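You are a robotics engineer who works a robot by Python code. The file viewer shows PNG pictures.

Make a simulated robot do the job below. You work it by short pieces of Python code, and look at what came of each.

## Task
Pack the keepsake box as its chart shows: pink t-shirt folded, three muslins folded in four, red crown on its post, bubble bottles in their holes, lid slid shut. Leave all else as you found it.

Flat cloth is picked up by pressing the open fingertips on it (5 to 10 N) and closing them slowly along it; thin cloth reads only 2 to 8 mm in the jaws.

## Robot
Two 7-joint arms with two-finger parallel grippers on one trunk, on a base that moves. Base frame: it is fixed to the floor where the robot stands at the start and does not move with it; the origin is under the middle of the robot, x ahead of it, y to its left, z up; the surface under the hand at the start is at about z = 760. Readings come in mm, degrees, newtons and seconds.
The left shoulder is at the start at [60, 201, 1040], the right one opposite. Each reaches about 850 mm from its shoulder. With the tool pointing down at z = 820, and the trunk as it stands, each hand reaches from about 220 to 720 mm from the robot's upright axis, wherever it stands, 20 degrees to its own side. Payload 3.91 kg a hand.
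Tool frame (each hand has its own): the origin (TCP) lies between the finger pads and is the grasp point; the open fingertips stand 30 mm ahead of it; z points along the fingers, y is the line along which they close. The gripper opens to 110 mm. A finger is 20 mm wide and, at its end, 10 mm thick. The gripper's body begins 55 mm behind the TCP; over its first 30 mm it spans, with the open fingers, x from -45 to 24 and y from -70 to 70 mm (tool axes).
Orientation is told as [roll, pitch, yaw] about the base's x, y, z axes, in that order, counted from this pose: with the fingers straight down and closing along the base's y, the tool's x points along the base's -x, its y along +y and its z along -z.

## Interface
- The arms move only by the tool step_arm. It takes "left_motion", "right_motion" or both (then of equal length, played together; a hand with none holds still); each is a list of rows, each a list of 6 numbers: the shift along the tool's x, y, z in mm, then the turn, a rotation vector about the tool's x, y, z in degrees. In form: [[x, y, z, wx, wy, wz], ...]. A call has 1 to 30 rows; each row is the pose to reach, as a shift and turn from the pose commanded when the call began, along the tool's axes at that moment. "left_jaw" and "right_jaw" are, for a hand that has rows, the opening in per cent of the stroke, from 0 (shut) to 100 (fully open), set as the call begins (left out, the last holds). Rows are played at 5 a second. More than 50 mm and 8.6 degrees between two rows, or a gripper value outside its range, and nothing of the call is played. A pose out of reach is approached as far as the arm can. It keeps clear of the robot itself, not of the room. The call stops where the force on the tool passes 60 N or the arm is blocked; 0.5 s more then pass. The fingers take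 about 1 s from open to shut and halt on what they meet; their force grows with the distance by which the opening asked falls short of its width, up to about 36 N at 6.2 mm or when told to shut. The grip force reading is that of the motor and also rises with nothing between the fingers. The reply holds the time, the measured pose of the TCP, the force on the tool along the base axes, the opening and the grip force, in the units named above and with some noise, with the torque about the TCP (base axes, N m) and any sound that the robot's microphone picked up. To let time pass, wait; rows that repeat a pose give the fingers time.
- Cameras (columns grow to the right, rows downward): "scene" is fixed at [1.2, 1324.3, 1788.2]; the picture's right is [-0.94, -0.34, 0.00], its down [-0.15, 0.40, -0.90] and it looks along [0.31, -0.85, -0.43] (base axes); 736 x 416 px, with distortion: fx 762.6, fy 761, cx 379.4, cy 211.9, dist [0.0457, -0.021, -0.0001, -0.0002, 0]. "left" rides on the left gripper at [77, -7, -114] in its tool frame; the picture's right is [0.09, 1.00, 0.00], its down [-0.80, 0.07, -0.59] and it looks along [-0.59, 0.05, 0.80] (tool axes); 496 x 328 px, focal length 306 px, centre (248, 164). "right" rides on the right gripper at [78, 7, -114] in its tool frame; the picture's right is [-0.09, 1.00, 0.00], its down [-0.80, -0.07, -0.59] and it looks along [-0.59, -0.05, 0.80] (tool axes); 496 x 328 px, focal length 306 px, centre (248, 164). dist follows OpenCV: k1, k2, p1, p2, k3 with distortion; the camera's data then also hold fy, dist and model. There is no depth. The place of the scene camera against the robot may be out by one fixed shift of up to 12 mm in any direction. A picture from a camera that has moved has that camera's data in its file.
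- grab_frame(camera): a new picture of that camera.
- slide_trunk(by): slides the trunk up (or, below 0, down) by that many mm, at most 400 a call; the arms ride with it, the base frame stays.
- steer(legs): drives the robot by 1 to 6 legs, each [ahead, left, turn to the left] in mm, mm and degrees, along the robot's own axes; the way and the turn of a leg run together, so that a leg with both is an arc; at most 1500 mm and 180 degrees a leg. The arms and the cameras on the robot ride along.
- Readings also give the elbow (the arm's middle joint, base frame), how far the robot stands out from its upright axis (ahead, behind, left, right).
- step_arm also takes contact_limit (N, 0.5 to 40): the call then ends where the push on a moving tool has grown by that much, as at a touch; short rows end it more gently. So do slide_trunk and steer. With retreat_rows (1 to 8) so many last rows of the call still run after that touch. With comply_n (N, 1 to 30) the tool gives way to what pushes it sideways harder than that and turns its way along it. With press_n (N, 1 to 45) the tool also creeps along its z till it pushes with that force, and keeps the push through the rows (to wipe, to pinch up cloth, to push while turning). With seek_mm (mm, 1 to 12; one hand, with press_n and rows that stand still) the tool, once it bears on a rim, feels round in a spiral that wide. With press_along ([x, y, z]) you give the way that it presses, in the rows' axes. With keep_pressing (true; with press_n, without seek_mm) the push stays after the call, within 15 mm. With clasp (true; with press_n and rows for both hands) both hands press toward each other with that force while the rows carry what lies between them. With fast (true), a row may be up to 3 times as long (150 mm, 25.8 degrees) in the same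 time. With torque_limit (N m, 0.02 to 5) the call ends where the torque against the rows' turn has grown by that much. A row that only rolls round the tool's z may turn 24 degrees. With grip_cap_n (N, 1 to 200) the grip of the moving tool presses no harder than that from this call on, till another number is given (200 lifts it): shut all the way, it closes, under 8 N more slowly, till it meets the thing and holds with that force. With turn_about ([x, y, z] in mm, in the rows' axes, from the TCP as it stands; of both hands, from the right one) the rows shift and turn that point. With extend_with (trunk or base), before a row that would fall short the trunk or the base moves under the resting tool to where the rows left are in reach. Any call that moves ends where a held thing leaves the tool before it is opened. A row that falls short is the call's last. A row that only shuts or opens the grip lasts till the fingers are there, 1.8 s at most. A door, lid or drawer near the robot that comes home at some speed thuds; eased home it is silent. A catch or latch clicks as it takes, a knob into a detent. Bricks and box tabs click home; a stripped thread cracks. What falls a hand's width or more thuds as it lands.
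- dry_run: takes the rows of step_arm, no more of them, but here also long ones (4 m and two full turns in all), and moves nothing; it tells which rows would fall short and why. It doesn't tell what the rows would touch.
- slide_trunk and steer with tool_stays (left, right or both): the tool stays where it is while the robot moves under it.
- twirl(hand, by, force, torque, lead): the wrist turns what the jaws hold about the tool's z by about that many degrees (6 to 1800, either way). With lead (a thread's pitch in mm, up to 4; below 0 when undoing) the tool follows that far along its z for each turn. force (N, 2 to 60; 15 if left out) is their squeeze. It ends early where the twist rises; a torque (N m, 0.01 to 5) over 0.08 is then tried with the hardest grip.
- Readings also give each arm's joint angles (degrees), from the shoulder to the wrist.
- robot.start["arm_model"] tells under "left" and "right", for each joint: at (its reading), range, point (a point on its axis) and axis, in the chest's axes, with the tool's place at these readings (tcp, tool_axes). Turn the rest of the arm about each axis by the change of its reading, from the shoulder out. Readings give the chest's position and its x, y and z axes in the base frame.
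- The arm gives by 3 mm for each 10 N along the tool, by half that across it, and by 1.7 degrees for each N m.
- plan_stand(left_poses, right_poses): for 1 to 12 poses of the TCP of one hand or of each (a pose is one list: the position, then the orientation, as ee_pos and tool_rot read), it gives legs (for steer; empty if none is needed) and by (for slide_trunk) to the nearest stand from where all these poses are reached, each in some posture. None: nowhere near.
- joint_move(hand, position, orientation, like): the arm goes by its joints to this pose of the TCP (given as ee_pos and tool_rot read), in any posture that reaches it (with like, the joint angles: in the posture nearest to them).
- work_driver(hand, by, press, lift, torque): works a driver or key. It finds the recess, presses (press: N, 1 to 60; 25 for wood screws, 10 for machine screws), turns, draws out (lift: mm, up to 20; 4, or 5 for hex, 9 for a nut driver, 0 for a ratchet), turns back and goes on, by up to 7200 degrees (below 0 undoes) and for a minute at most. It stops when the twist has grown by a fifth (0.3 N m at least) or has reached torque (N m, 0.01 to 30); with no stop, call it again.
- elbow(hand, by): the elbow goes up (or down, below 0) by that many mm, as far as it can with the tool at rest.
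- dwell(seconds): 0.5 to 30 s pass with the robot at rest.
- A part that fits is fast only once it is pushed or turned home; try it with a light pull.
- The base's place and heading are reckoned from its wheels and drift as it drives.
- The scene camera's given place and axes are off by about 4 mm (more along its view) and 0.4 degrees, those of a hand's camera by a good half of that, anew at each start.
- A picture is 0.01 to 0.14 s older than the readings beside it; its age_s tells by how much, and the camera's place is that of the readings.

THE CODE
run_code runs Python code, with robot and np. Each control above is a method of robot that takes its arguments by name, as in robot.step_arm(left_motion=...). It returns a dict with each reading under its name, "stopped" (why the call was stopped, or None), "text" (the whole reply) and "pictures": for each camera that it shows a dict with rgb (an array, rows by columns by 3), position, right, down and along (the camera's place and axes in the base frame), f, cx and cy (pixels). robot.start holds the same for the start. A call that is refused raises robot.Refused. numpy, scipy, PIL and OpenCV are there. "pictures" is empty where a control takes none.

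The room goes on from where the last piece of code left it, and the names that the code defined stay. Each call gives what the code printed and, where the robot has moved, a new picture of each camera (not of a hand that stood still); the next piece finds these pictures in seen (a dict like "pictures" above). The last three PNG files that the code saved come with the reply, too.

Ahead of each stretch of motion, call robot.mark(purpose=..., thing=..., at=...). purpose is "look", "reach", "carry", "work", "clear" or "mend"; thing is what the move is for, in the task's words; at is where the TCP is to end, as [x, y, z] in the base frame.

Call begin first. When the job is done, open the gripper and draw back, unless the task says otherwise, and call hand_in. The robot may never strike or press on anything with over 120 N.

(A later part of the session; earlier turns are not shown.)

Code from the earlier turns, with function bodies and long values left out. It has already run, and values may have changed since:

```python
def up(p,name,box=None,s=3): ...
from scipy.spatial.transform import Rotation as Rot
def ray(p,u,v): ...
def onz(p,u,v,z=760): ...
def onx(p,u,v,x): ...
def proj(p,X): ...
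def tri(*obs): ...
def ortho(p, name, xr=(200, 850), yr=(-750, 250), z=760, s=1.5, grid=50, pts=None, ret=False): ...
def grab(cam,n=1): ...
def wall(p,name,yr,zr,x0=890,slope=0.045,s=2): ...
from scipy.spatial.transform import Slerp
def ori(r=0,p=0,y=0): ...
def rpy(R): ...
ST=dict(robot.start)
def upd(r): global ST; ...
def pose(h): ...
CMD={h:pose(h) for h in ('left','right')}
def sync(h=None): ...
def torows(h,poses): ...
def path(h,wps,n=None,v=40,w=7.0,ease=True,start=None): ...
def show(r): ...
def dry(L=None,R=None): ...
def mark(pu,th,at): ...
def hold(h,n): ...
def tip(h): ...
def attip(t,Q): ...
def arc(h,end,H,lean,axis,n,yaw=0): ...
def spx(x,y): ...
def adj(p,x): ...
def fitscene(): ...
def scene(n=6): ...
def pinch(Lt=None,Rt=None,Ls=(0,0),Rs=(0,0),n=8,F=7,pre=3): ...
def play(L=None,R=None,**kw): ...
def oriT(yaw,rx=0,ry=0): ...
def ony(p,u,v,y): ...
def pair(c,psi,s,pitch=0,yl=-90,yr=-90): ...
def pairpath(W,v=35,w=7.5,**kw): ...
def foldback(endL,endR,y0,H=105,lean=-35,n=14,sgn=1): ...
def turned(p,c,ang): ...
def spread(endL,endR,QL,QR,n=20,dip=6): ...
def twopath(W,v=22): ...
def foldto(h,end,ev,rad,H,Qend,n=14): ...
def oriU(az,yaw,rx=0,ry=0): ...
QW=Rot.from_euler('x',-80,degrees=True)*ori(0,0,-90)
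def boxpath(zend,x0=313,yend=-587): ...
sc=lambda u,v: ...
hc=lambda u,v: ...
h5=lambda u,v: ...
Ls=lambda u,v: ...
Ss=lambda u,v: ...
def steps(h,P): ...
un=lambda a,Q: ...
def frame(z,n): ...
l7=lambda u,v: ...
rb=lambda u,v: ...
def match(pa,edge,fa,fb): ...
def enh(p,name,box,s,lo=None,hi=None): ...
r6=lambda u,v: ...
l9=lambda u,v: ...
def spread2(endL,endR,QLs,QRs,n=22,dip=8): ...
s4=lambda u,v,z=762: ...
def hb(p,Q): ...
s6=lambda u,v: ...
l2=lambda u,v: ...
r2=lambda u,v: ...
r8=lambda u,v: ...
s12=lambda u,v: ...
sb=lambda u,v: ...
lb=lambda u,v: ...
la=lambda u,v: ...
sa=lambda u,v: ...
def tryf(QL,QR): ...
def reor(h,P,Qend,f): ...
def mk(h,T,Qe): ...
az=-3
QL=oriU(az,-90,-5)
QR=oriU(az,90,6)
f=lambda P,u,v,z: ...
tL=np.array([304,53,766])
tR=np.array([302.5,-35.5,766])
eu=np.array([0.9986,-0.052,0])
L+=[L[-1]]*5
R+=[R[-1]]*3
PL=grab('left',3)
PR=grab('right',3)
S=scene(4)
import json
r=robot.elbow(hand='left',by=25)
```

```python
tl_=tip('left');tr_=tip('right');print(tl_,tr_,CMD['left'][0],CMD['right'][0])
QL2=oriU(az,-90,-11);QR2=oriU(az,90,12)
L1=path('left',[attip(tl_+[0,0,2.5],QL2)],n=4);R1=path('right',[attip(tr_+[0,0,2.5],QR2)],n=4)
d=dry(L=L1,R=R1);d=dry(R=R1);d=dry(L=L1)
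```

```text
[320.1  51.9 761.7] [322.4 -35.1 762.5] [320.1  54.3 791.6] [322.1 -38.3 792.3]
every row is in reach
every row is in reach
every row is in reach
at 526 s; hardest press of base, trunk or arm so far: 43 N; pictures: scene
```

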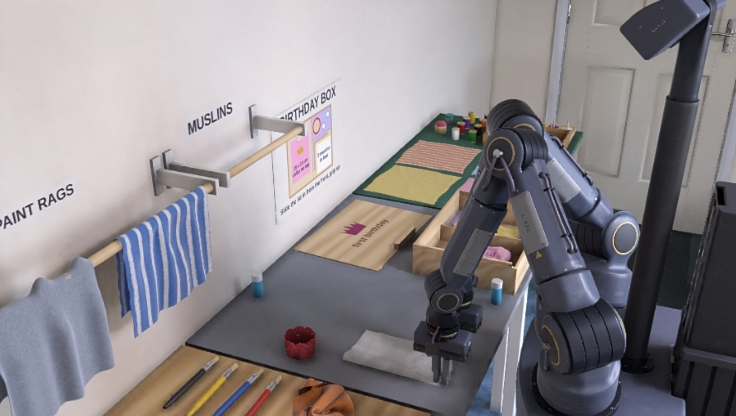

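```python
r=play(L=hold('left',2)+L1,R=hold('right',2)+R1,lj=0,rj=0,grip_cap_n=22)
print(r['text'])
PL=grab('left',3);PR=grab('right',3)
up(PL,'a.png',(130,20,380,210),4);up(PR,'c.png',(130,20,380,210),4)
```

```text
t=528.3 stop=None
 l p=[320.6, 57.9, 792.3] rot=[-0.1, -11.3, -92.8] F=[1.2, -0.5, 7.2] w=7.8 g=20.8
 r p=[322.4, -41.3, 793.0] rot=[0.1, -12.0, 87.1] F=[-0.1, 0.5, 5.2] w=3.1 g=20.1
  left joints allow a turn about the tool's z of: [260.0, -130.0]
  right joints allow a turn about the tool's z of: [120.0, -270.0]
  the left forearm leant on something, up to 31 N
  hardest press of base, trunk or arm so far: 43 N
clock: 528.3
left_ee_pos: [320.6, 57.9, 792.3]
left_tool_rot: [-0.1, -11.3, -92.8]
left_contact_force: [1.2, -0.5, 7.2]
left_torque: [0.1, 0.05, -0.03]
left_grip_width: 7.8
left_grasp_force: 20.8
left_joint angles: [-44.5, 55.5, -32.9, 124.9, -115.8, -21.4, 47.2]
left_elbow: [259.0, 84.0, 1287.0]
right_ee_pos: [322.4, -41.3, 793.0]
right_tool_rot: [0.1, -12.0, 87.1]
right_contact_force: [-0.1, 0.5, 5.2]
right_torque: [-0.05, -0.05, 0.0]
right_grip_width: 3.1
right_grasp_force: 20.1
right_joint angles: [-35.9, 52.0, -19.8, 124.3, -137.1, -12.1, 73.5]
right_elbow: [276.0, -126.0, 1290.0]
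left joints allow a turn about the tool's z of: [260.0, -130.0]
right joints allow a turn about the tool's z of: [120.0, -270.0]
the left forearm leant on something, up to 31 N
trunk travel left (down, up): [-484.0, 106.0]
robot x, y, heading: [0.0, 1.4, -0.1]
stands out: [380.0, 290.0, 300.0, 300.0]
chest position: [-15.8, -0.1, 1042.7]
chest axes: [[0.9999, 0.0, 0.0152], [0.0, 1.0, 0.0001], [-0.0152, -0.0001, 0.9999]]
hardest press of base, trunk or arm so far: 43 N
at 528 s; hardest press of base, trunk or arm so far: 43 N; pictures: scene, right, left, a.png, c.png
```

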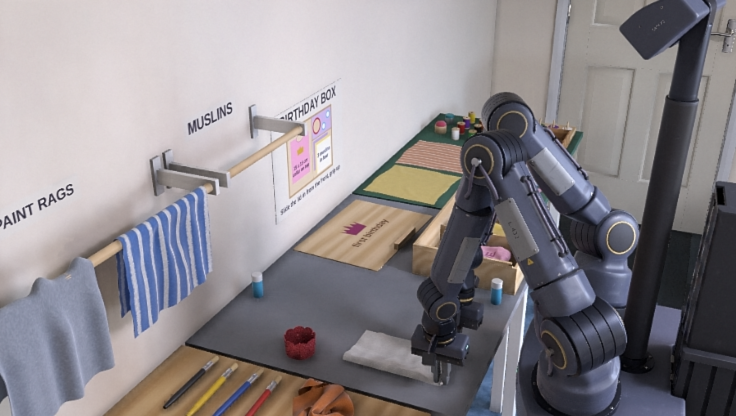

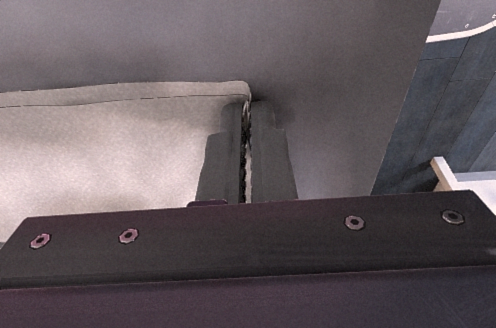

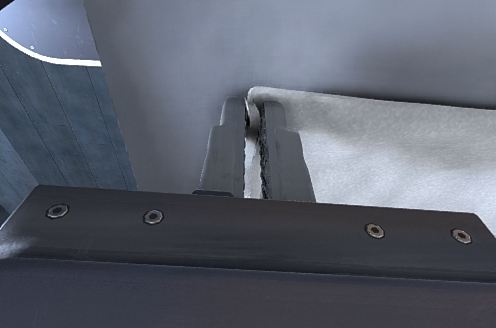

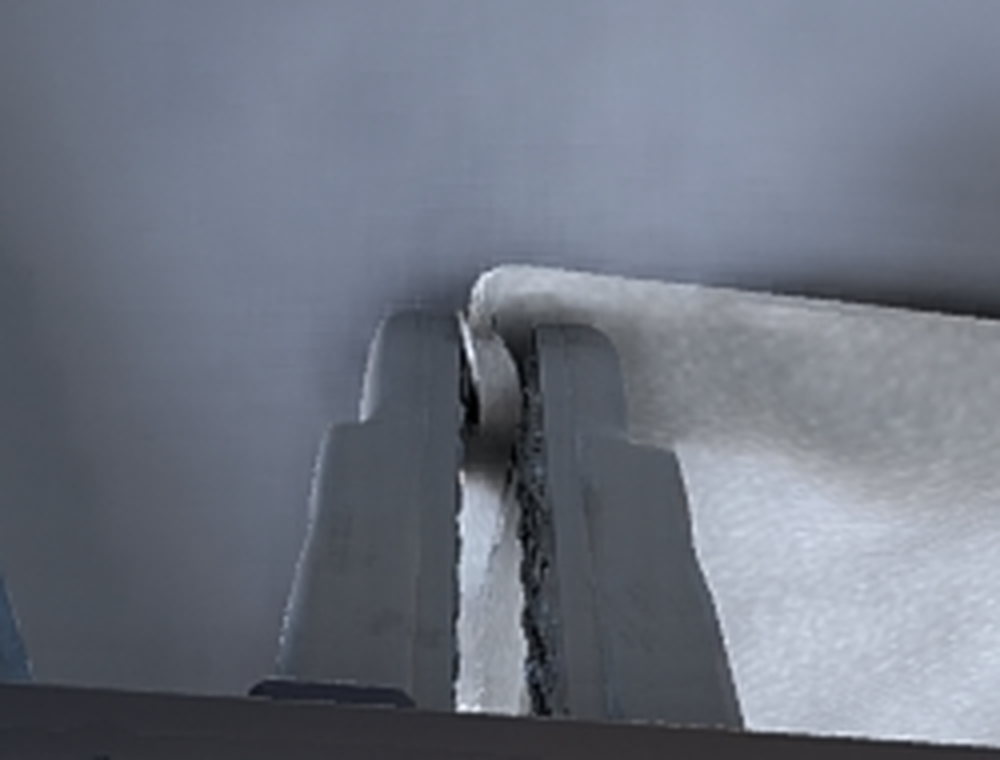

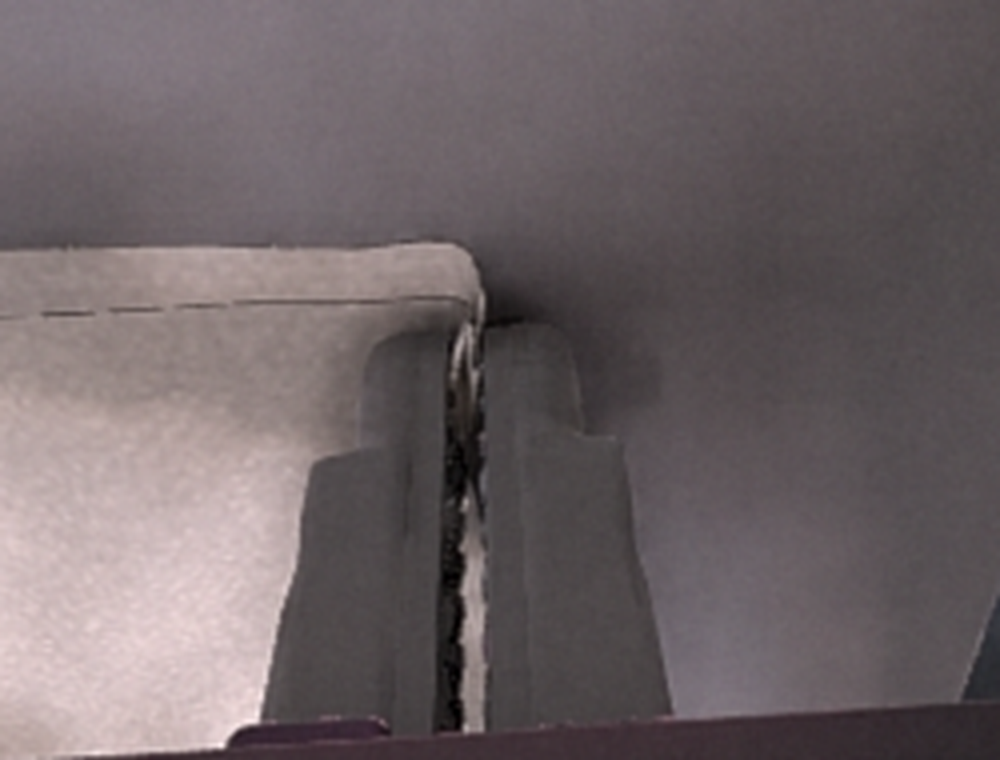

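```python
AL=arc('left',(508,42,777),72,25,(0,1,0),16);AR=arc('right',(498,-44.5,777),72,25,(0,1,0),16)
d=dry(L=AL,R=AR)
def cl_crown(p,Q):
    P=np.array([p+Q.apply([x,y,z]) for x in np.linspace(-45,24,5) for y in np.linspace(-70,70,9) for z in (-55,-85)])
    dr=np.maximum(0,np.hypot(P[:,0]-642,P[:,1]-59)-33);dz=np.maximum(0,P[:,2]-811)
    return float(np.hypot(dr,dz).min())
print([round(cl_crown(*a)) for a in AL])
print(cl_crown(AL[-1][0]+[40,0,4],AL[-1][1]))
```

```text
every row is in reach
[220, 217, 210, 201, 189, 176, 160, 144, 126, 108, 90, 72, 54, 36, 18, 10]
11.047883918583011
at 528 s; hardest press of base, trunk or arm so far: 43 N; pictures: scene
```

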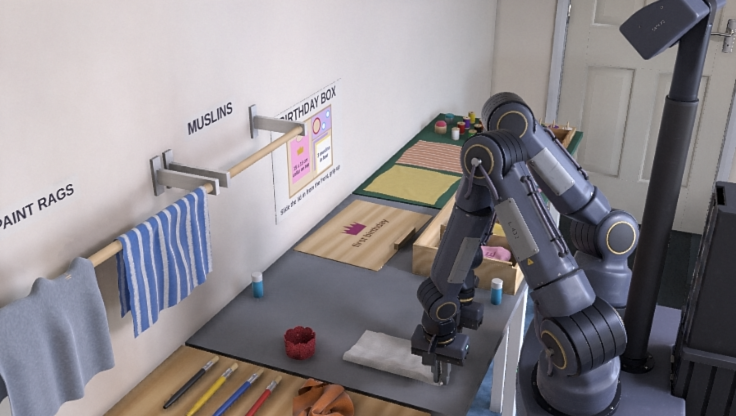

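```python
AL=arc('left',(508,42,777),72,20,(0,1,0),16);AR=arc('right',(498,-44.5,777),72,25,(0,1,0),16)
print([round(cl_crown(*a)) for a in AL][-3:])
d=dry(L=AL,R=AR)
if 'every row' in d['text']:
    mark('work','white muslin',tuple(AR[-1][0].round()))
    r=play(L=AL,R=AR)
    S=scene(4);PL=grab('left',3);PR=grab('right',3)
    up(PL,'a.png',s=2);up(PR,'c.png',s=2);up(S,'b.png',(320,300,460,400),8)
    print(ST['left_elbow'],ST['right_elbow'])
```

```text
[44, 27, 19]
every row is in reach
t=532.0 stop=None
 l p=[516.9, 47.3, 800.9] rot=[-20.3, -11.7, -89.0] F=[0.7, 0.1, -0.1] w=7.8 g=21.2
 r p=[508.8, -50.7, 799.7] rot=[25.3, -9.6, 82.1] F=[-0.1, -0.2, 0.4] w=2.7 g=20.0
  left joints allow a turn about the tool's z of: [260.0, -100.0]
  right joints allow a turn about the tool's z of: [70.0, -270.0]
  hardest press of base, trunk or arm so far: 43 N
[346.0, 64.0, 1157.0] [355.0, -86.0, 1159.0]
at 532 s; hardest press of base, trunk or arm so far: 43 N; pictures: scene, right, left, a.png, c.png, b.png
```

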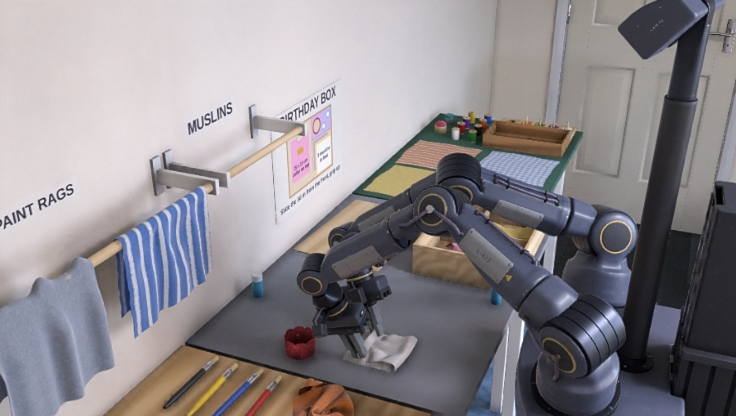

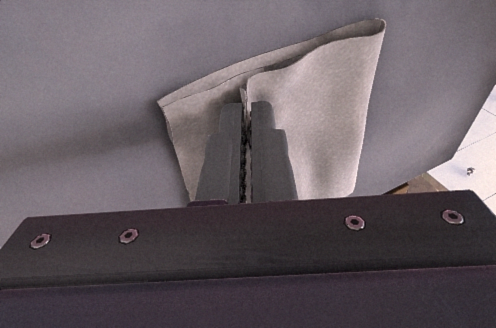

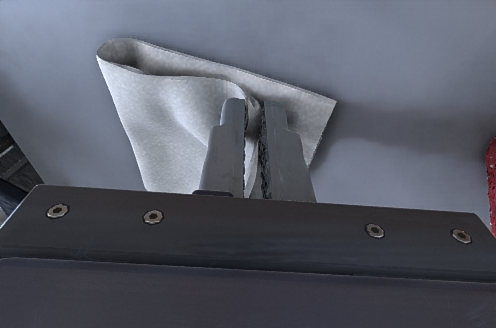

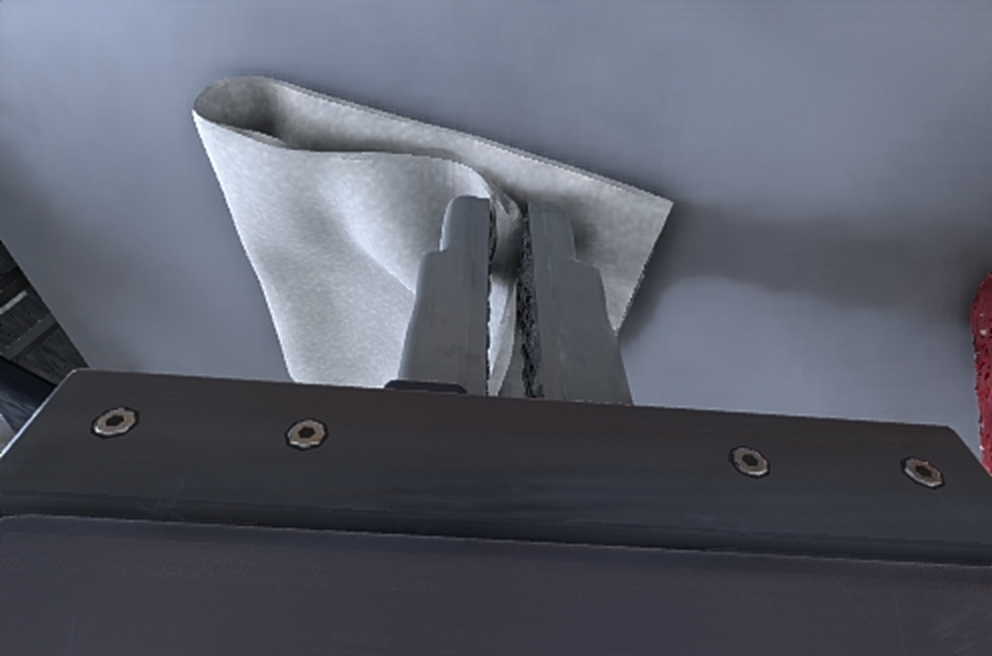

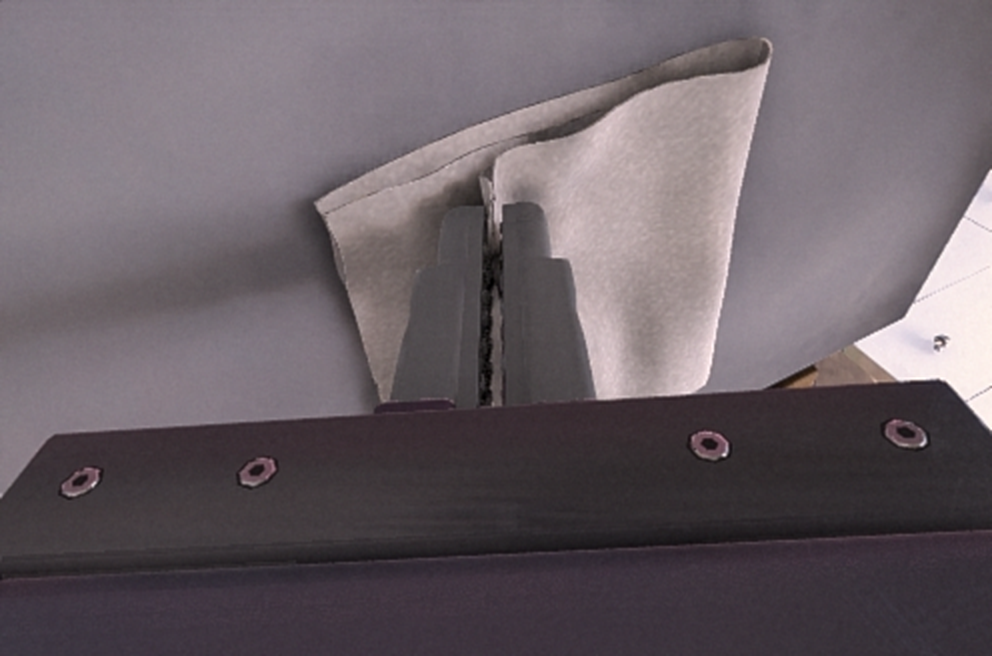

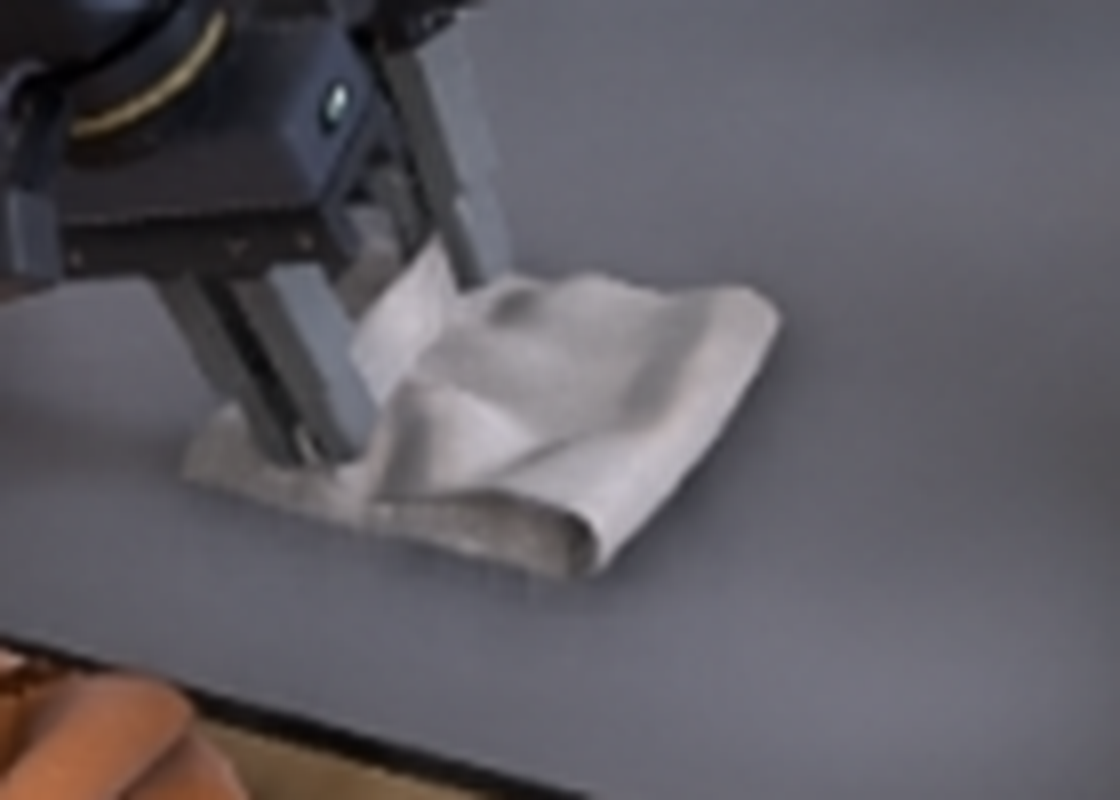

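```python
s8=lambda u,v:(S,320+u/8-.44,300+v/8-.44); h2=lambda P,u,v:(P,u/2-.25,v/2-.25)
print('fold L',tri(h2(PL,193,112),s8(592,520)),'fold R',tri(h2(PR,772,50),s8(772,305)))
print('fold L low',onz(*h2(PL,240,75),762),'R low',onz(*h2(PR,740,40),762))
print('far L',onz(*h2(PL,672,203),765),'far R',onz(*h2(PR,315,202),763))
```

```text
fold L (array([423.1,  62.8, 780.4]), [0.7, 0.7]) fold R (array([409.9, -66.5, 769.8]), [2.2, 2.2])
fold L low [425.5  66.  762. ] R low [411.6 -68.5 762. ]
far L [547.   60.5 765. ] far R [534.8 -70.5 763. ]
at 532 s; hardest press of base, trunk or arm so far: 43 N; pictures: none, as the robot has not moved
```

```python
QL=CMD['left'][1];QR=CMD['right'][1]
tL=tip('left')+[7,0,-1];tR=tip('right')+[10,-1,-1]
L=path('left',[attip(tL,QL)],n=2);R=path('right',[attip(tR,QR)],n=2)
mark('work','white muslin',tuple(R[-1][0].round()))
play(L=L,R=R,quiet=True)
L=hold('left',2)+path('left',[attip(tL+[36,-2,1],QL),attip(tL+[44,-2,16],QL),attip(tL+[44,2,45],un(5,QL))],n=9)
R=hold('right',2)+path('right',[attip(tR+[38,-2,0],QR),attip(tR+[46,-2,16],QR),attip(tR+[46,-4,45],un(5,QR))],n=9)
print([round(cl_crown(*a)) for a in L], rpy(QL), rpy(un(5,QL)))
d=dry(L=L,R=R)
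if 'every row' in d['text'] and min(cl_crown(*a) for a in L)>12:
    mark('clear','white muslin',tuple(R[-1][0].round()))
    play(L=L,R=R,lj=18,rj=17)
    S=scene(4);PL=grab('left',3);PR=grab('right',3)
    up(PL,'a.png',s=2);up(PR,'c.png',s=2);up(S,'b.png',(320,300,460,400),8)
```

```text
[12, 12, 11, 11, 12, 12, 21, 32, 45, 57, 64] [-20.4 -11.4 -89. ] [-15.3 -11.4 -90. ]
every row is in reach
at 533 s; hardest press of base, trunk or arm so far: 43 N; pictures: scene, right, left
```

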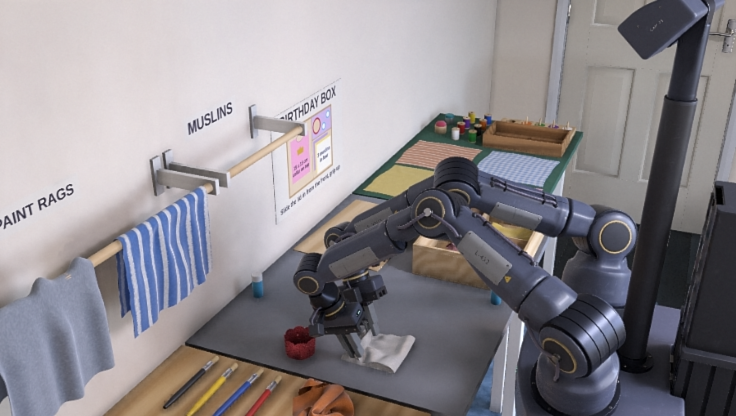

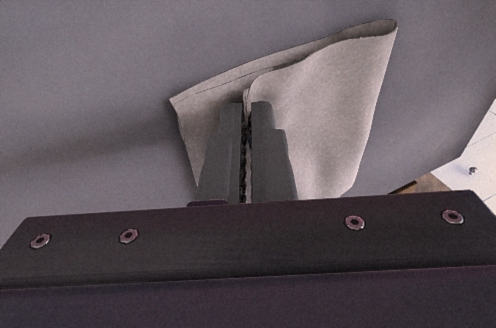

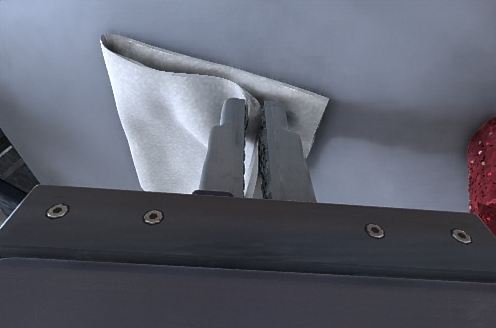

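```python
L=hold('left',2)+path('left',[attip(tL+[12,-1,1],un(3,QL)),attip(tL+[36,-2,1],un(4,QL)),attip(tL+[44,-2,16],un(4,QL)),attip(tL+[44,2,45],un(7,QL))],n=9)
print([round(cl_crown(*a)) for a in L])
d=dry(L=L,R=R)
if 'every row' in d['text']:
    mark('clear','white muslin',tuple(R[-1][0].round()))
    play(L=L,R=R,lj=18,rj=17)
    S=scene(4);PL=grab('left',3);PR=grab('right',3)
    up(PL,'a.png',s=2);up(PR,'c.png',s=2);up(S,'b.png',(320,300,460,400),8)
```

```text
[12, 12, 13, 16, 17, 18, 26, 36, 48, 61, 67]
every row is in reach
t=536.6 stop=None
 l p=[565.4, 49.2, 845.7] rot=[-13.5, -11.4, -90.4] F=[0.5, -0.3, 0.5] w=19.7 g=0.2
 r p=[563.8, -55.3, 842.8] rot=[20.8, -10.4, 82.9] F=[-0.3, 0.1, -0.6] w=18.7 g=0.2
  left joints allow a turn about the tool's z of: [260.0, -100.0]
  right joints allow a turn about the tool's z of: [90.0, -270.0]
  hardest press of base, trunk or arm so far: 43 N
at 537 s; hardest press of base, trunk or arm so far: 43 N; pictures: scene, right, left, a.png, c.png, b.png
```

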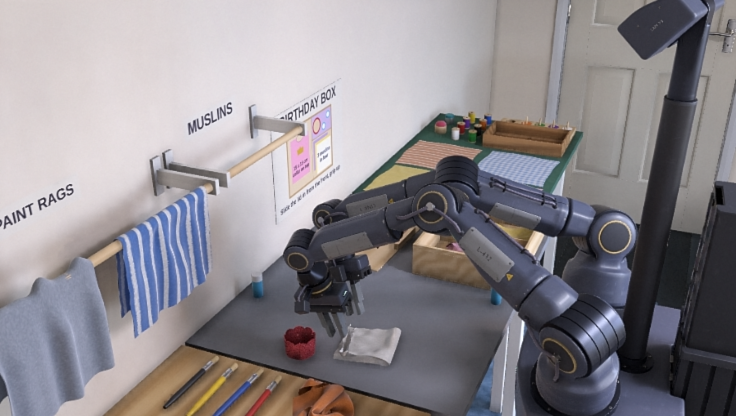

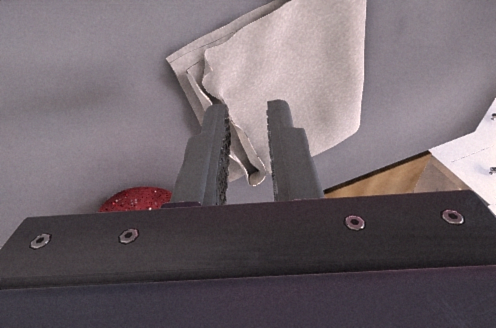

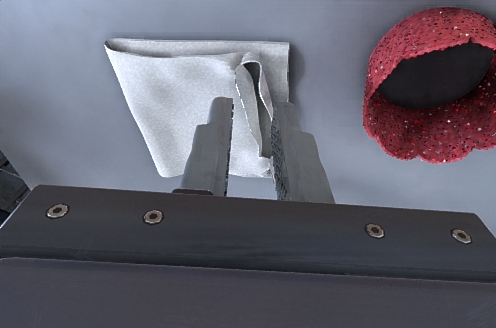

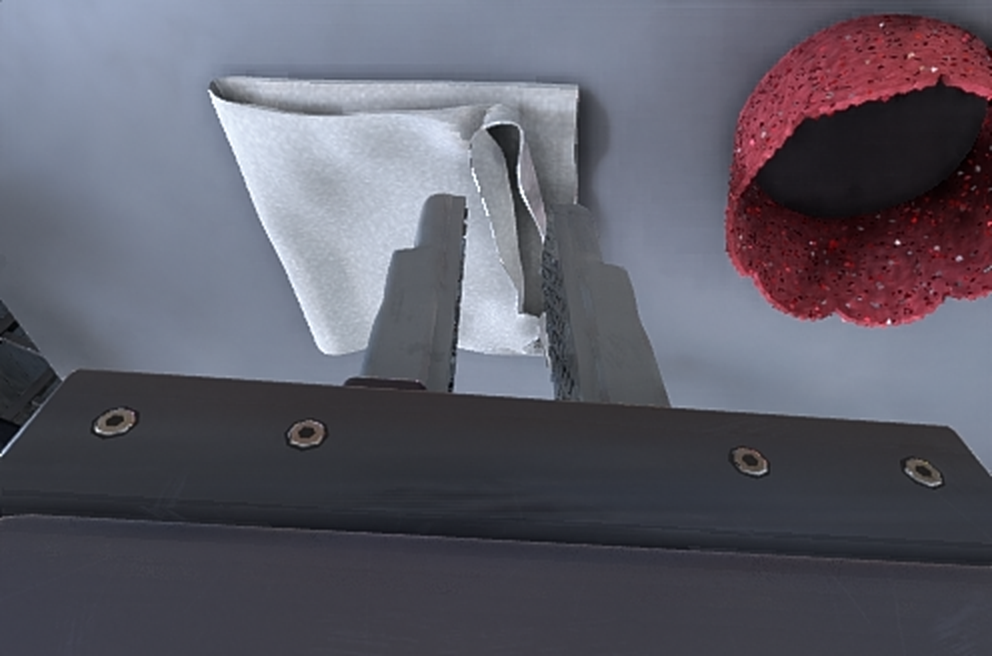

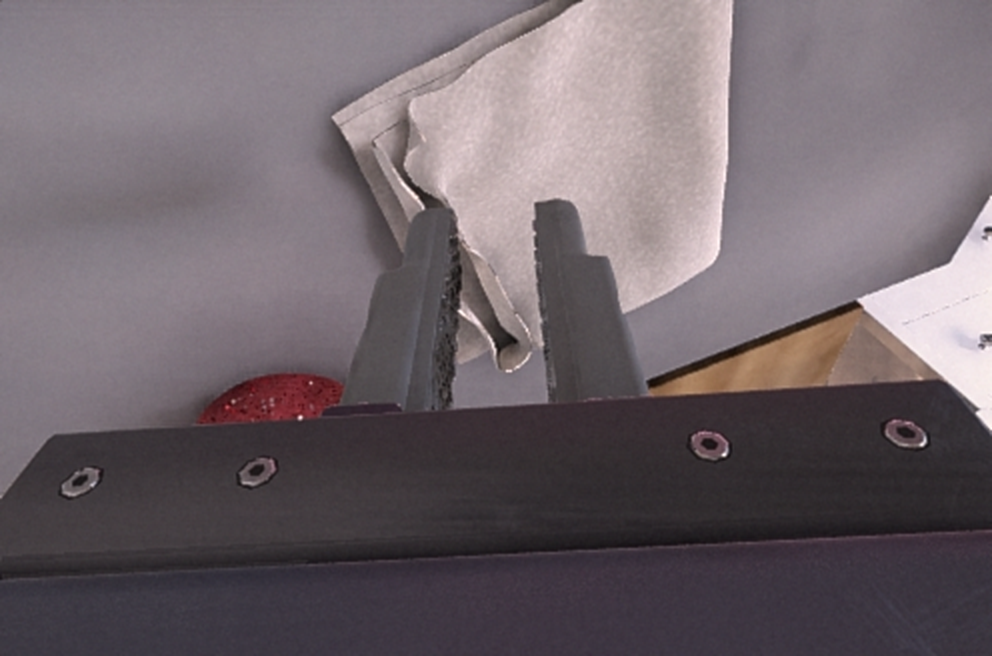

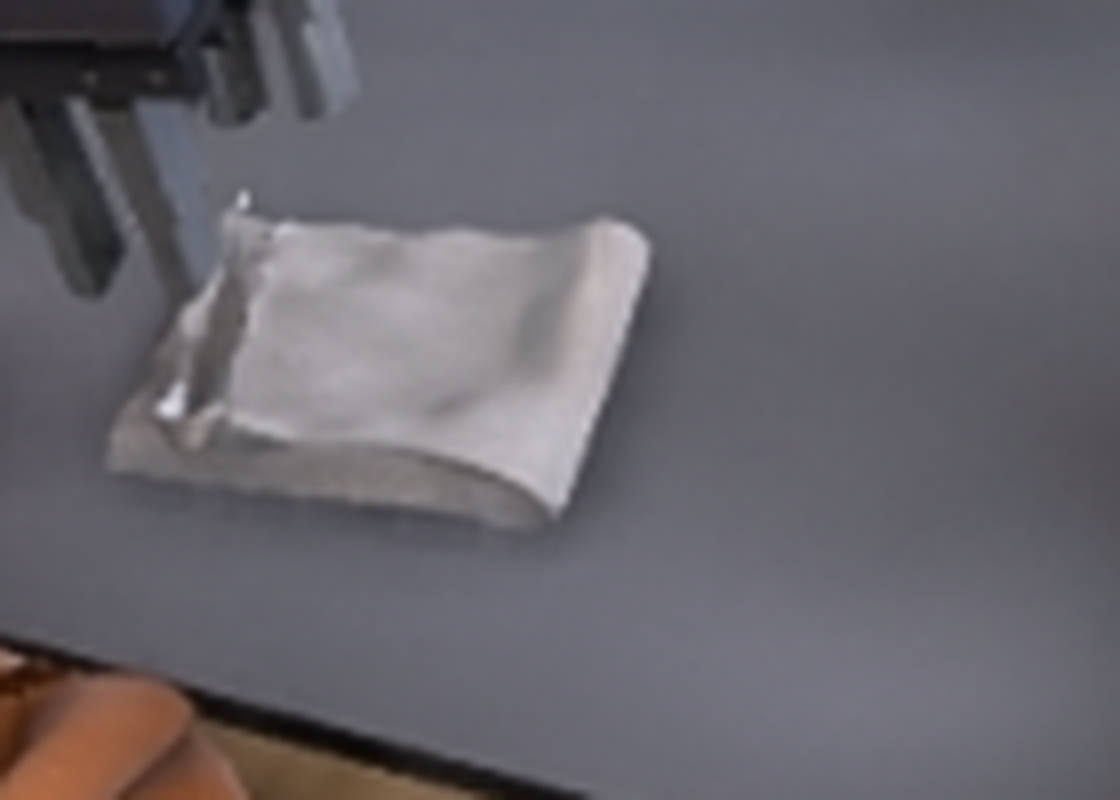

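```python
LCR2=PL;RCR4=PR
print('fold L',tri(h2(PL,210,90),s8(562,508)),tri(h2(PR,720,255),s8(562,508)),'fold R',tri(h2(PL,322,350),s8(648,245)))
print('far L',onz(*h2(PL,578,86),765),'far R',onz(*h2(PR,333,118),763))
ortho(PL,'a.png',(390,570),(-90,90),770,5,10)
QR=oriU(-4,90,0,-6)
tR=np.array([433,-3,800])
L=path('left',[attip((545,120,890),oriT(-75,-8,5)),attip((490,190,960),Slerp([0,1],Rot.concatenate([oriT(-75,-8,5),QW]))(0.55)),attip((440,200,1000),QW)],n=20)
R=path('right',[attip((520,-48,840),oriU(-4,90,7,10)),attip((450,-12,828),QR),attip(tR,QR)],n=14);R+=[R[-1]]*6
d=dry(L=L,R=R);print(steps('left',L),steps('right',R),rpy(QW))
print([round(float(np.min(np.linalg.norm(hb(*a)[:,None]-hb(*b)[None],axis=2)))) for a,b in zip(L,R)])
```

```text
fold L (array([439.5,  41.4, 764.1]), [1.7, 1.7]) (array([437.7,  45. , 768.7]), [0.3, 0.3]) fold R (array([457.3, -91.5, 763. ]), [0.8, 0.8])
far L [568.9  64.3 765. ] far R [580.9 -70.3 763. ]
every row is in reach
(np.float64(27.60087745690981), np.float64(4.901480093726264)) (np.float64(14.97242117160653), np.float64(2.6201737050311484)) [ -0. -80. -90.]
[45, 57, 71, 84, 98, 108, 119, 131, 145, 159, 171, 190, 208, 218, 227, 235, 240, 245, 246, 247]
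at 537 s; hardest press of base, trunk or arm so far: 43 N; pictures: scene, a.png
```

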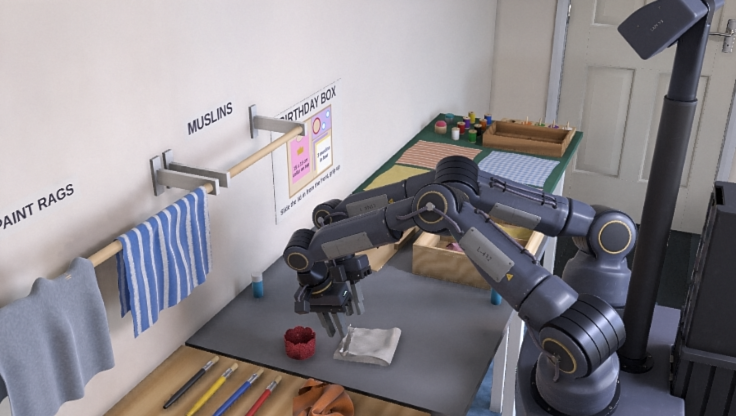

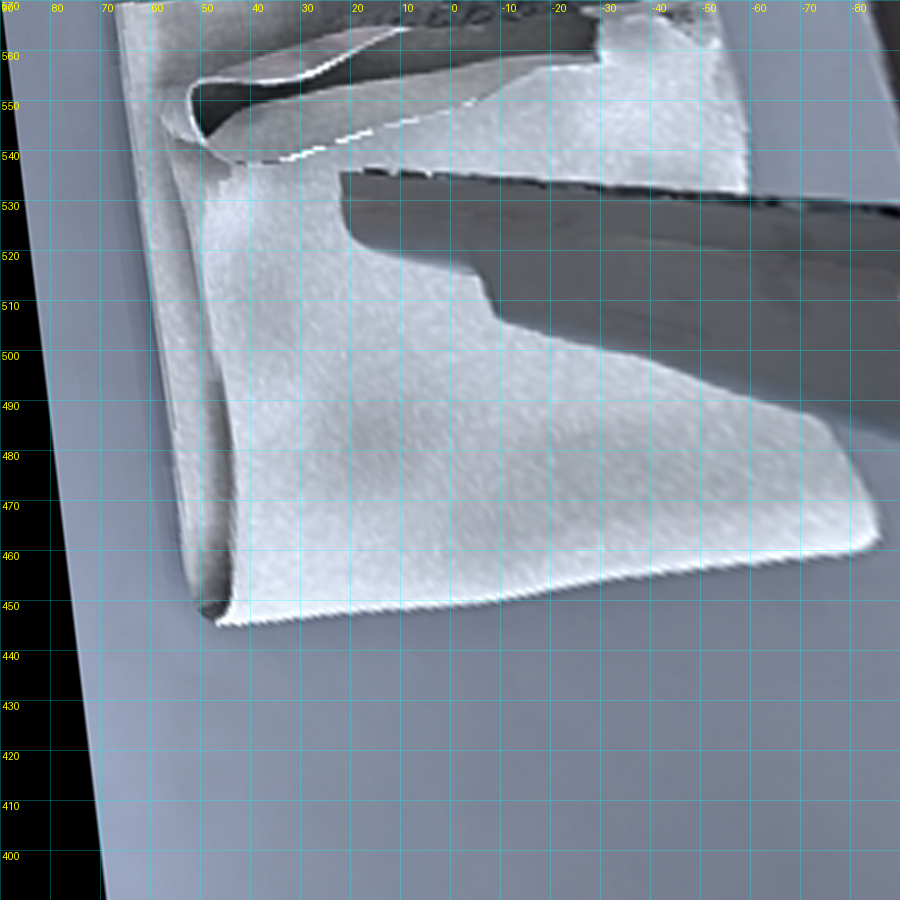

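```python
QR=oriU(7,90,0,-6)
tR=np.array([464,-16,797])
R=path('right',[attip((525,-48,842),oriU(2,90,7,10)),attip((475,-22,826),QR),attip(tR,QR)],n=14);R+=[R[-1]]*6
d=dry(L=L,R=R)
if 'every row' in d['text']:
    mark('reach','white muslin',tuple(attip(tR-[0,0,30],QR)[0].round()))
    play(L=L,R=R,rj=36,lj=30)
    PR=grab('right',3);up(PR,'c.png',s=2);S=scene(4);up(S,'b.png',(320,300,460,400),8)
    ortho(PR,'a.png',(410,590),(-100,80),770,5,10)
```

```text
every row is in reach
t=541.5 stop=None
 l p=[442.1, 230.9, 1005.6] rot=[-0.8, -80.3, -89.1] F=[0.2, 0.3, 0.3] w=32.6 g=0.1
 r p=[461.4, -16.2, 827.5] rot=[-5.6, -0.2, 97.0] F=[-0.3, 0.4, -0.7] w=39.8 g=0.0
  left joints allow a turn about the tool's z of: [220.0, -140.0]
  right joints allow a turn about the tool's z of: [110.0, -260.0]
  hardest press of base, trunk or arm so far: 43 N
at 542 s; hardest press of base, trunk or arm so far: 43 N; pictures: scene, right, left, c.png, b.png, a.png
```

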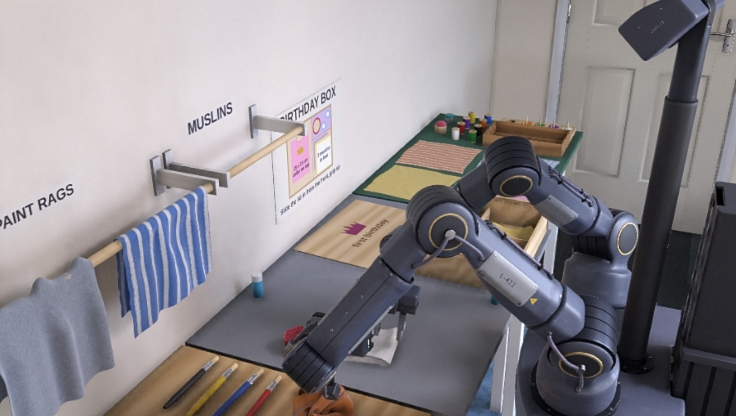

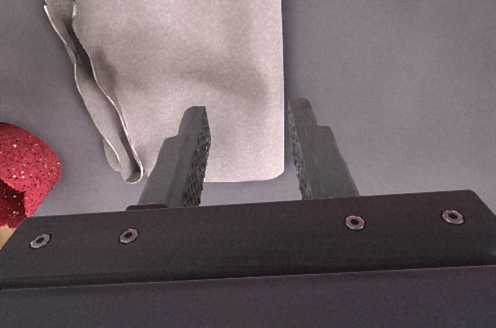

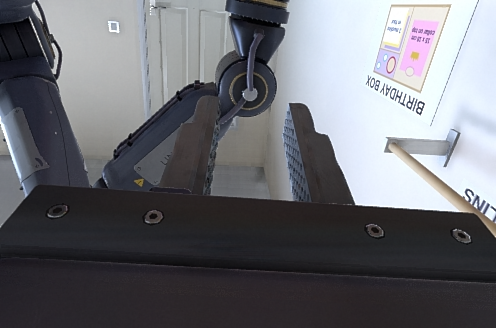

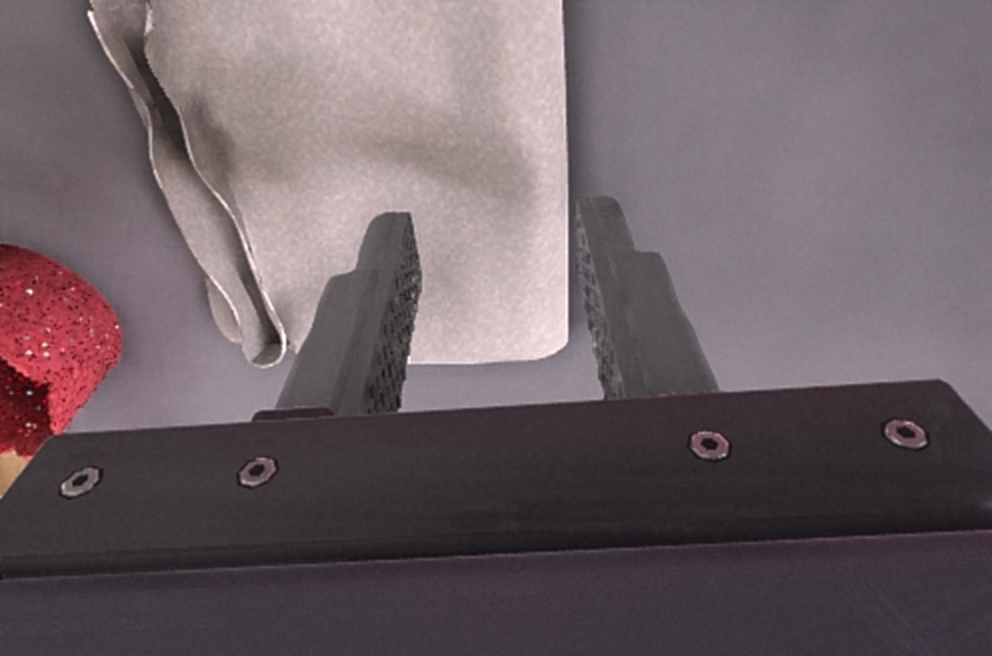

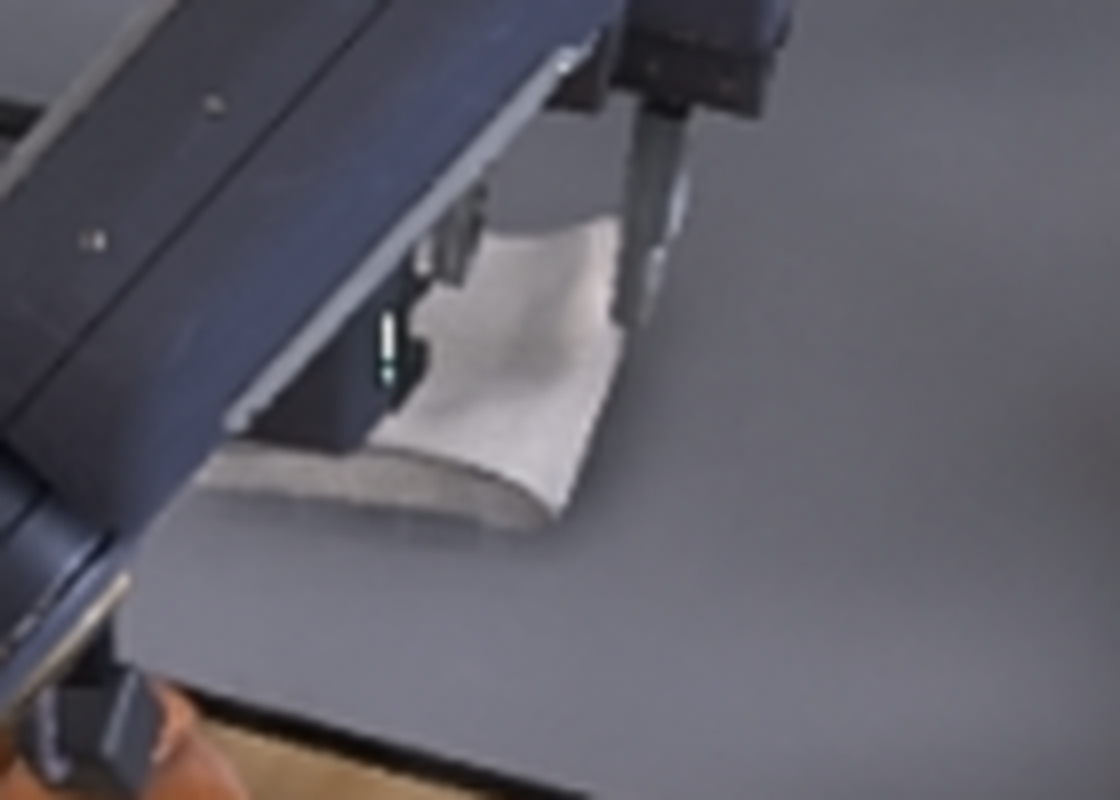

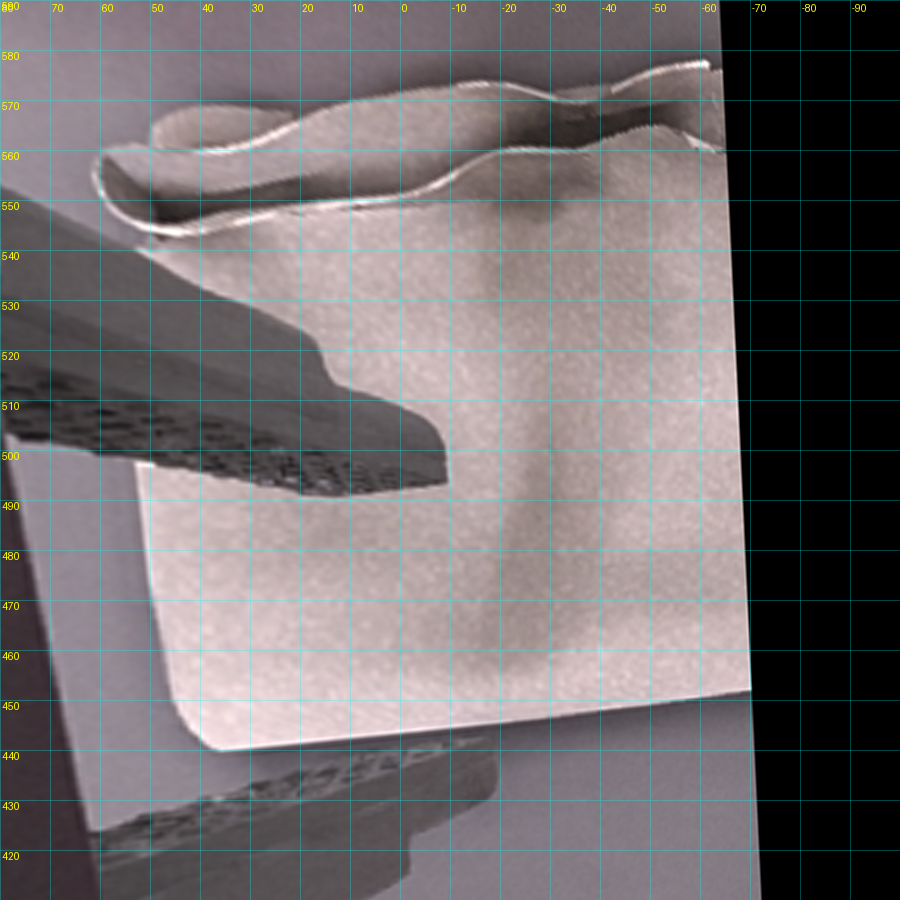

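```python
play(R=path('right',[attip((460,-17,790),QR),attip((460,-17,767),QR)],n=4),quiet=True)
mark('work','white muslin',tuple((CMD['right'][0]+[16,2,-4]).round()))
play(R=hold('right',3),press_n=5,quiet=True);print(tip('right'),ST['right_contact_force'])
PR=grab('right',3);up(PR,'a.png',(130,20,380,210),4)
eu=np.array([np.cos(np.radians(7)),np.sin(np.radians(7)),0])
R=path('right',[(CMD['right'][0]+16*eu,None)],n=13,ease=False);R+=[R[-1]]*3
play(R=R,rj=0,press_n=5,grip_cap_n=7)
PR=grab('right',3);up(PR,'c.png',(130,20,380,210),4)
```

```text
[459.8 -17.7 762.8] [-0.3, 0.1, 0.3]
t=546.9 stop=None
 l p=[442.0, 231.0, 1005.2] rot=[-0.8, -80.3, -89.1] F=[0.3, 0.1, 0.6] w=32.6 g=0.0
 r p=[472.9, -15.5, 791.8] rot=[-5.6, 0.2, 97.2] F=[-2.1, -0.2, 5.0] w=9.2 g=5.4
  left_mean force: [0.38, 0.2, 0.5]
  right_mean force: [-2.05, -0.21, 5.1]
  right joints allow a turn about the tool's z of: [110.0, -260.0]
  hardest press of base, trunk or arm so far: 43 N
at 547 s; hardest press of base, trunk or arm so far: 43 N; pictures: scene, right, a.png, c.png
```

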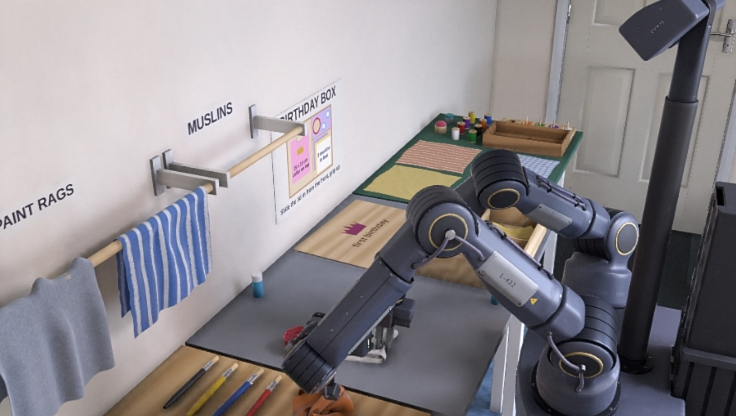

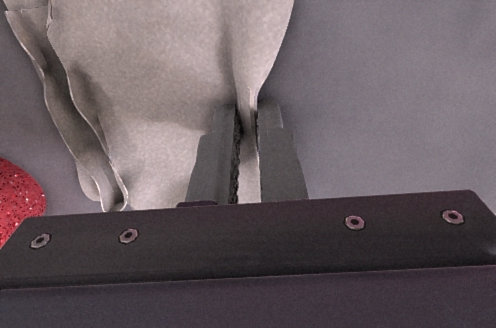

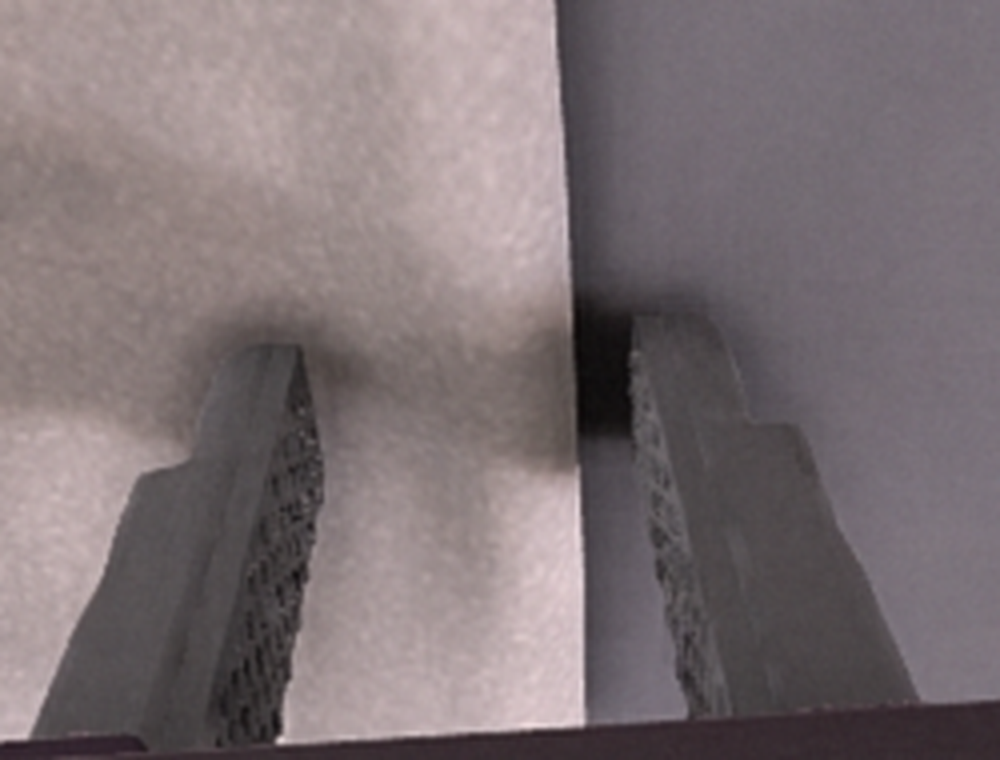

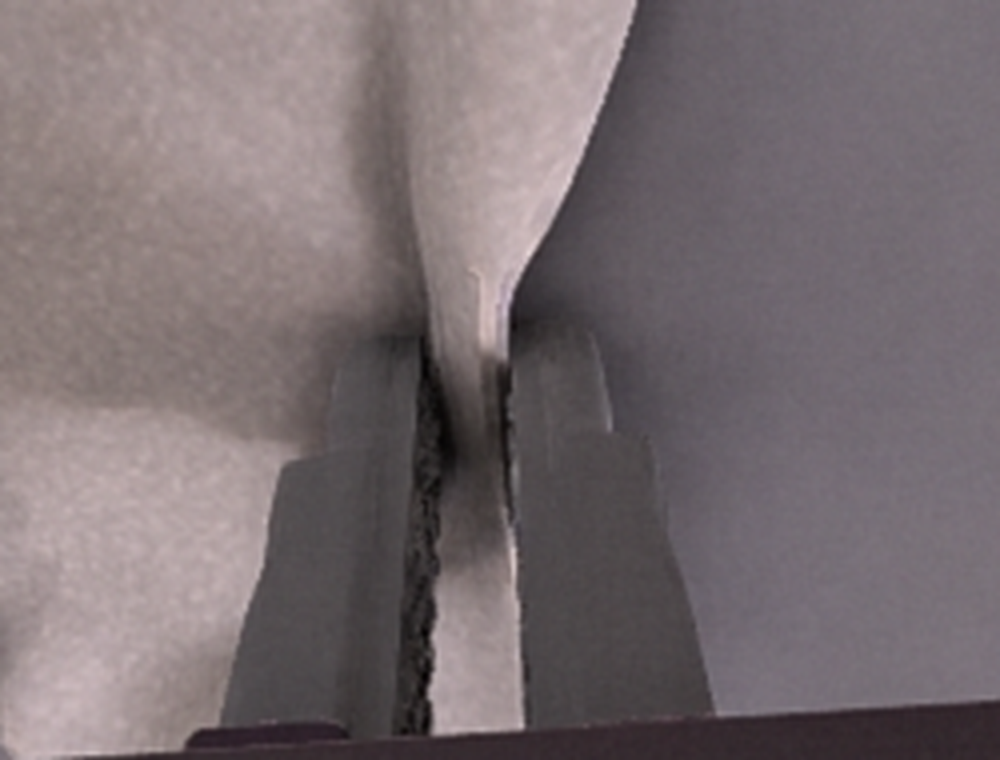

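```python
play(R=hold('right',1),rj=0,grip_cap_n=22)
PR=grab('right',3);up(PR,'c.png',(130,20,380,210),4)
```

```text
t=547.7 stop=None
 l p=[441.8, 230.9, 1005.3] rot=[-0.8, -80.3, -89.1] F=[0.6, 0.2, 0.2] w=32.6 g=0.1
 r p=[474.9, -16.6, 794.7] rot=[-6.2, -0.1, 97.1] F=[-0.9, -1.1, 10.3] w=4.1 g=30.4
  left_mean force: [0.44, 0.22, 0.43]
  right_mean force: [-1.76, -0.64, 7.0]
  right joints allow a turn about the tool's z of: [110.0, -260.0]
  hardest press of base, trunk or arm so far: 43 N
at 548 s; hardest press of base, trunk or arm so far: 43 N; pictures: scene, right, c.png
```

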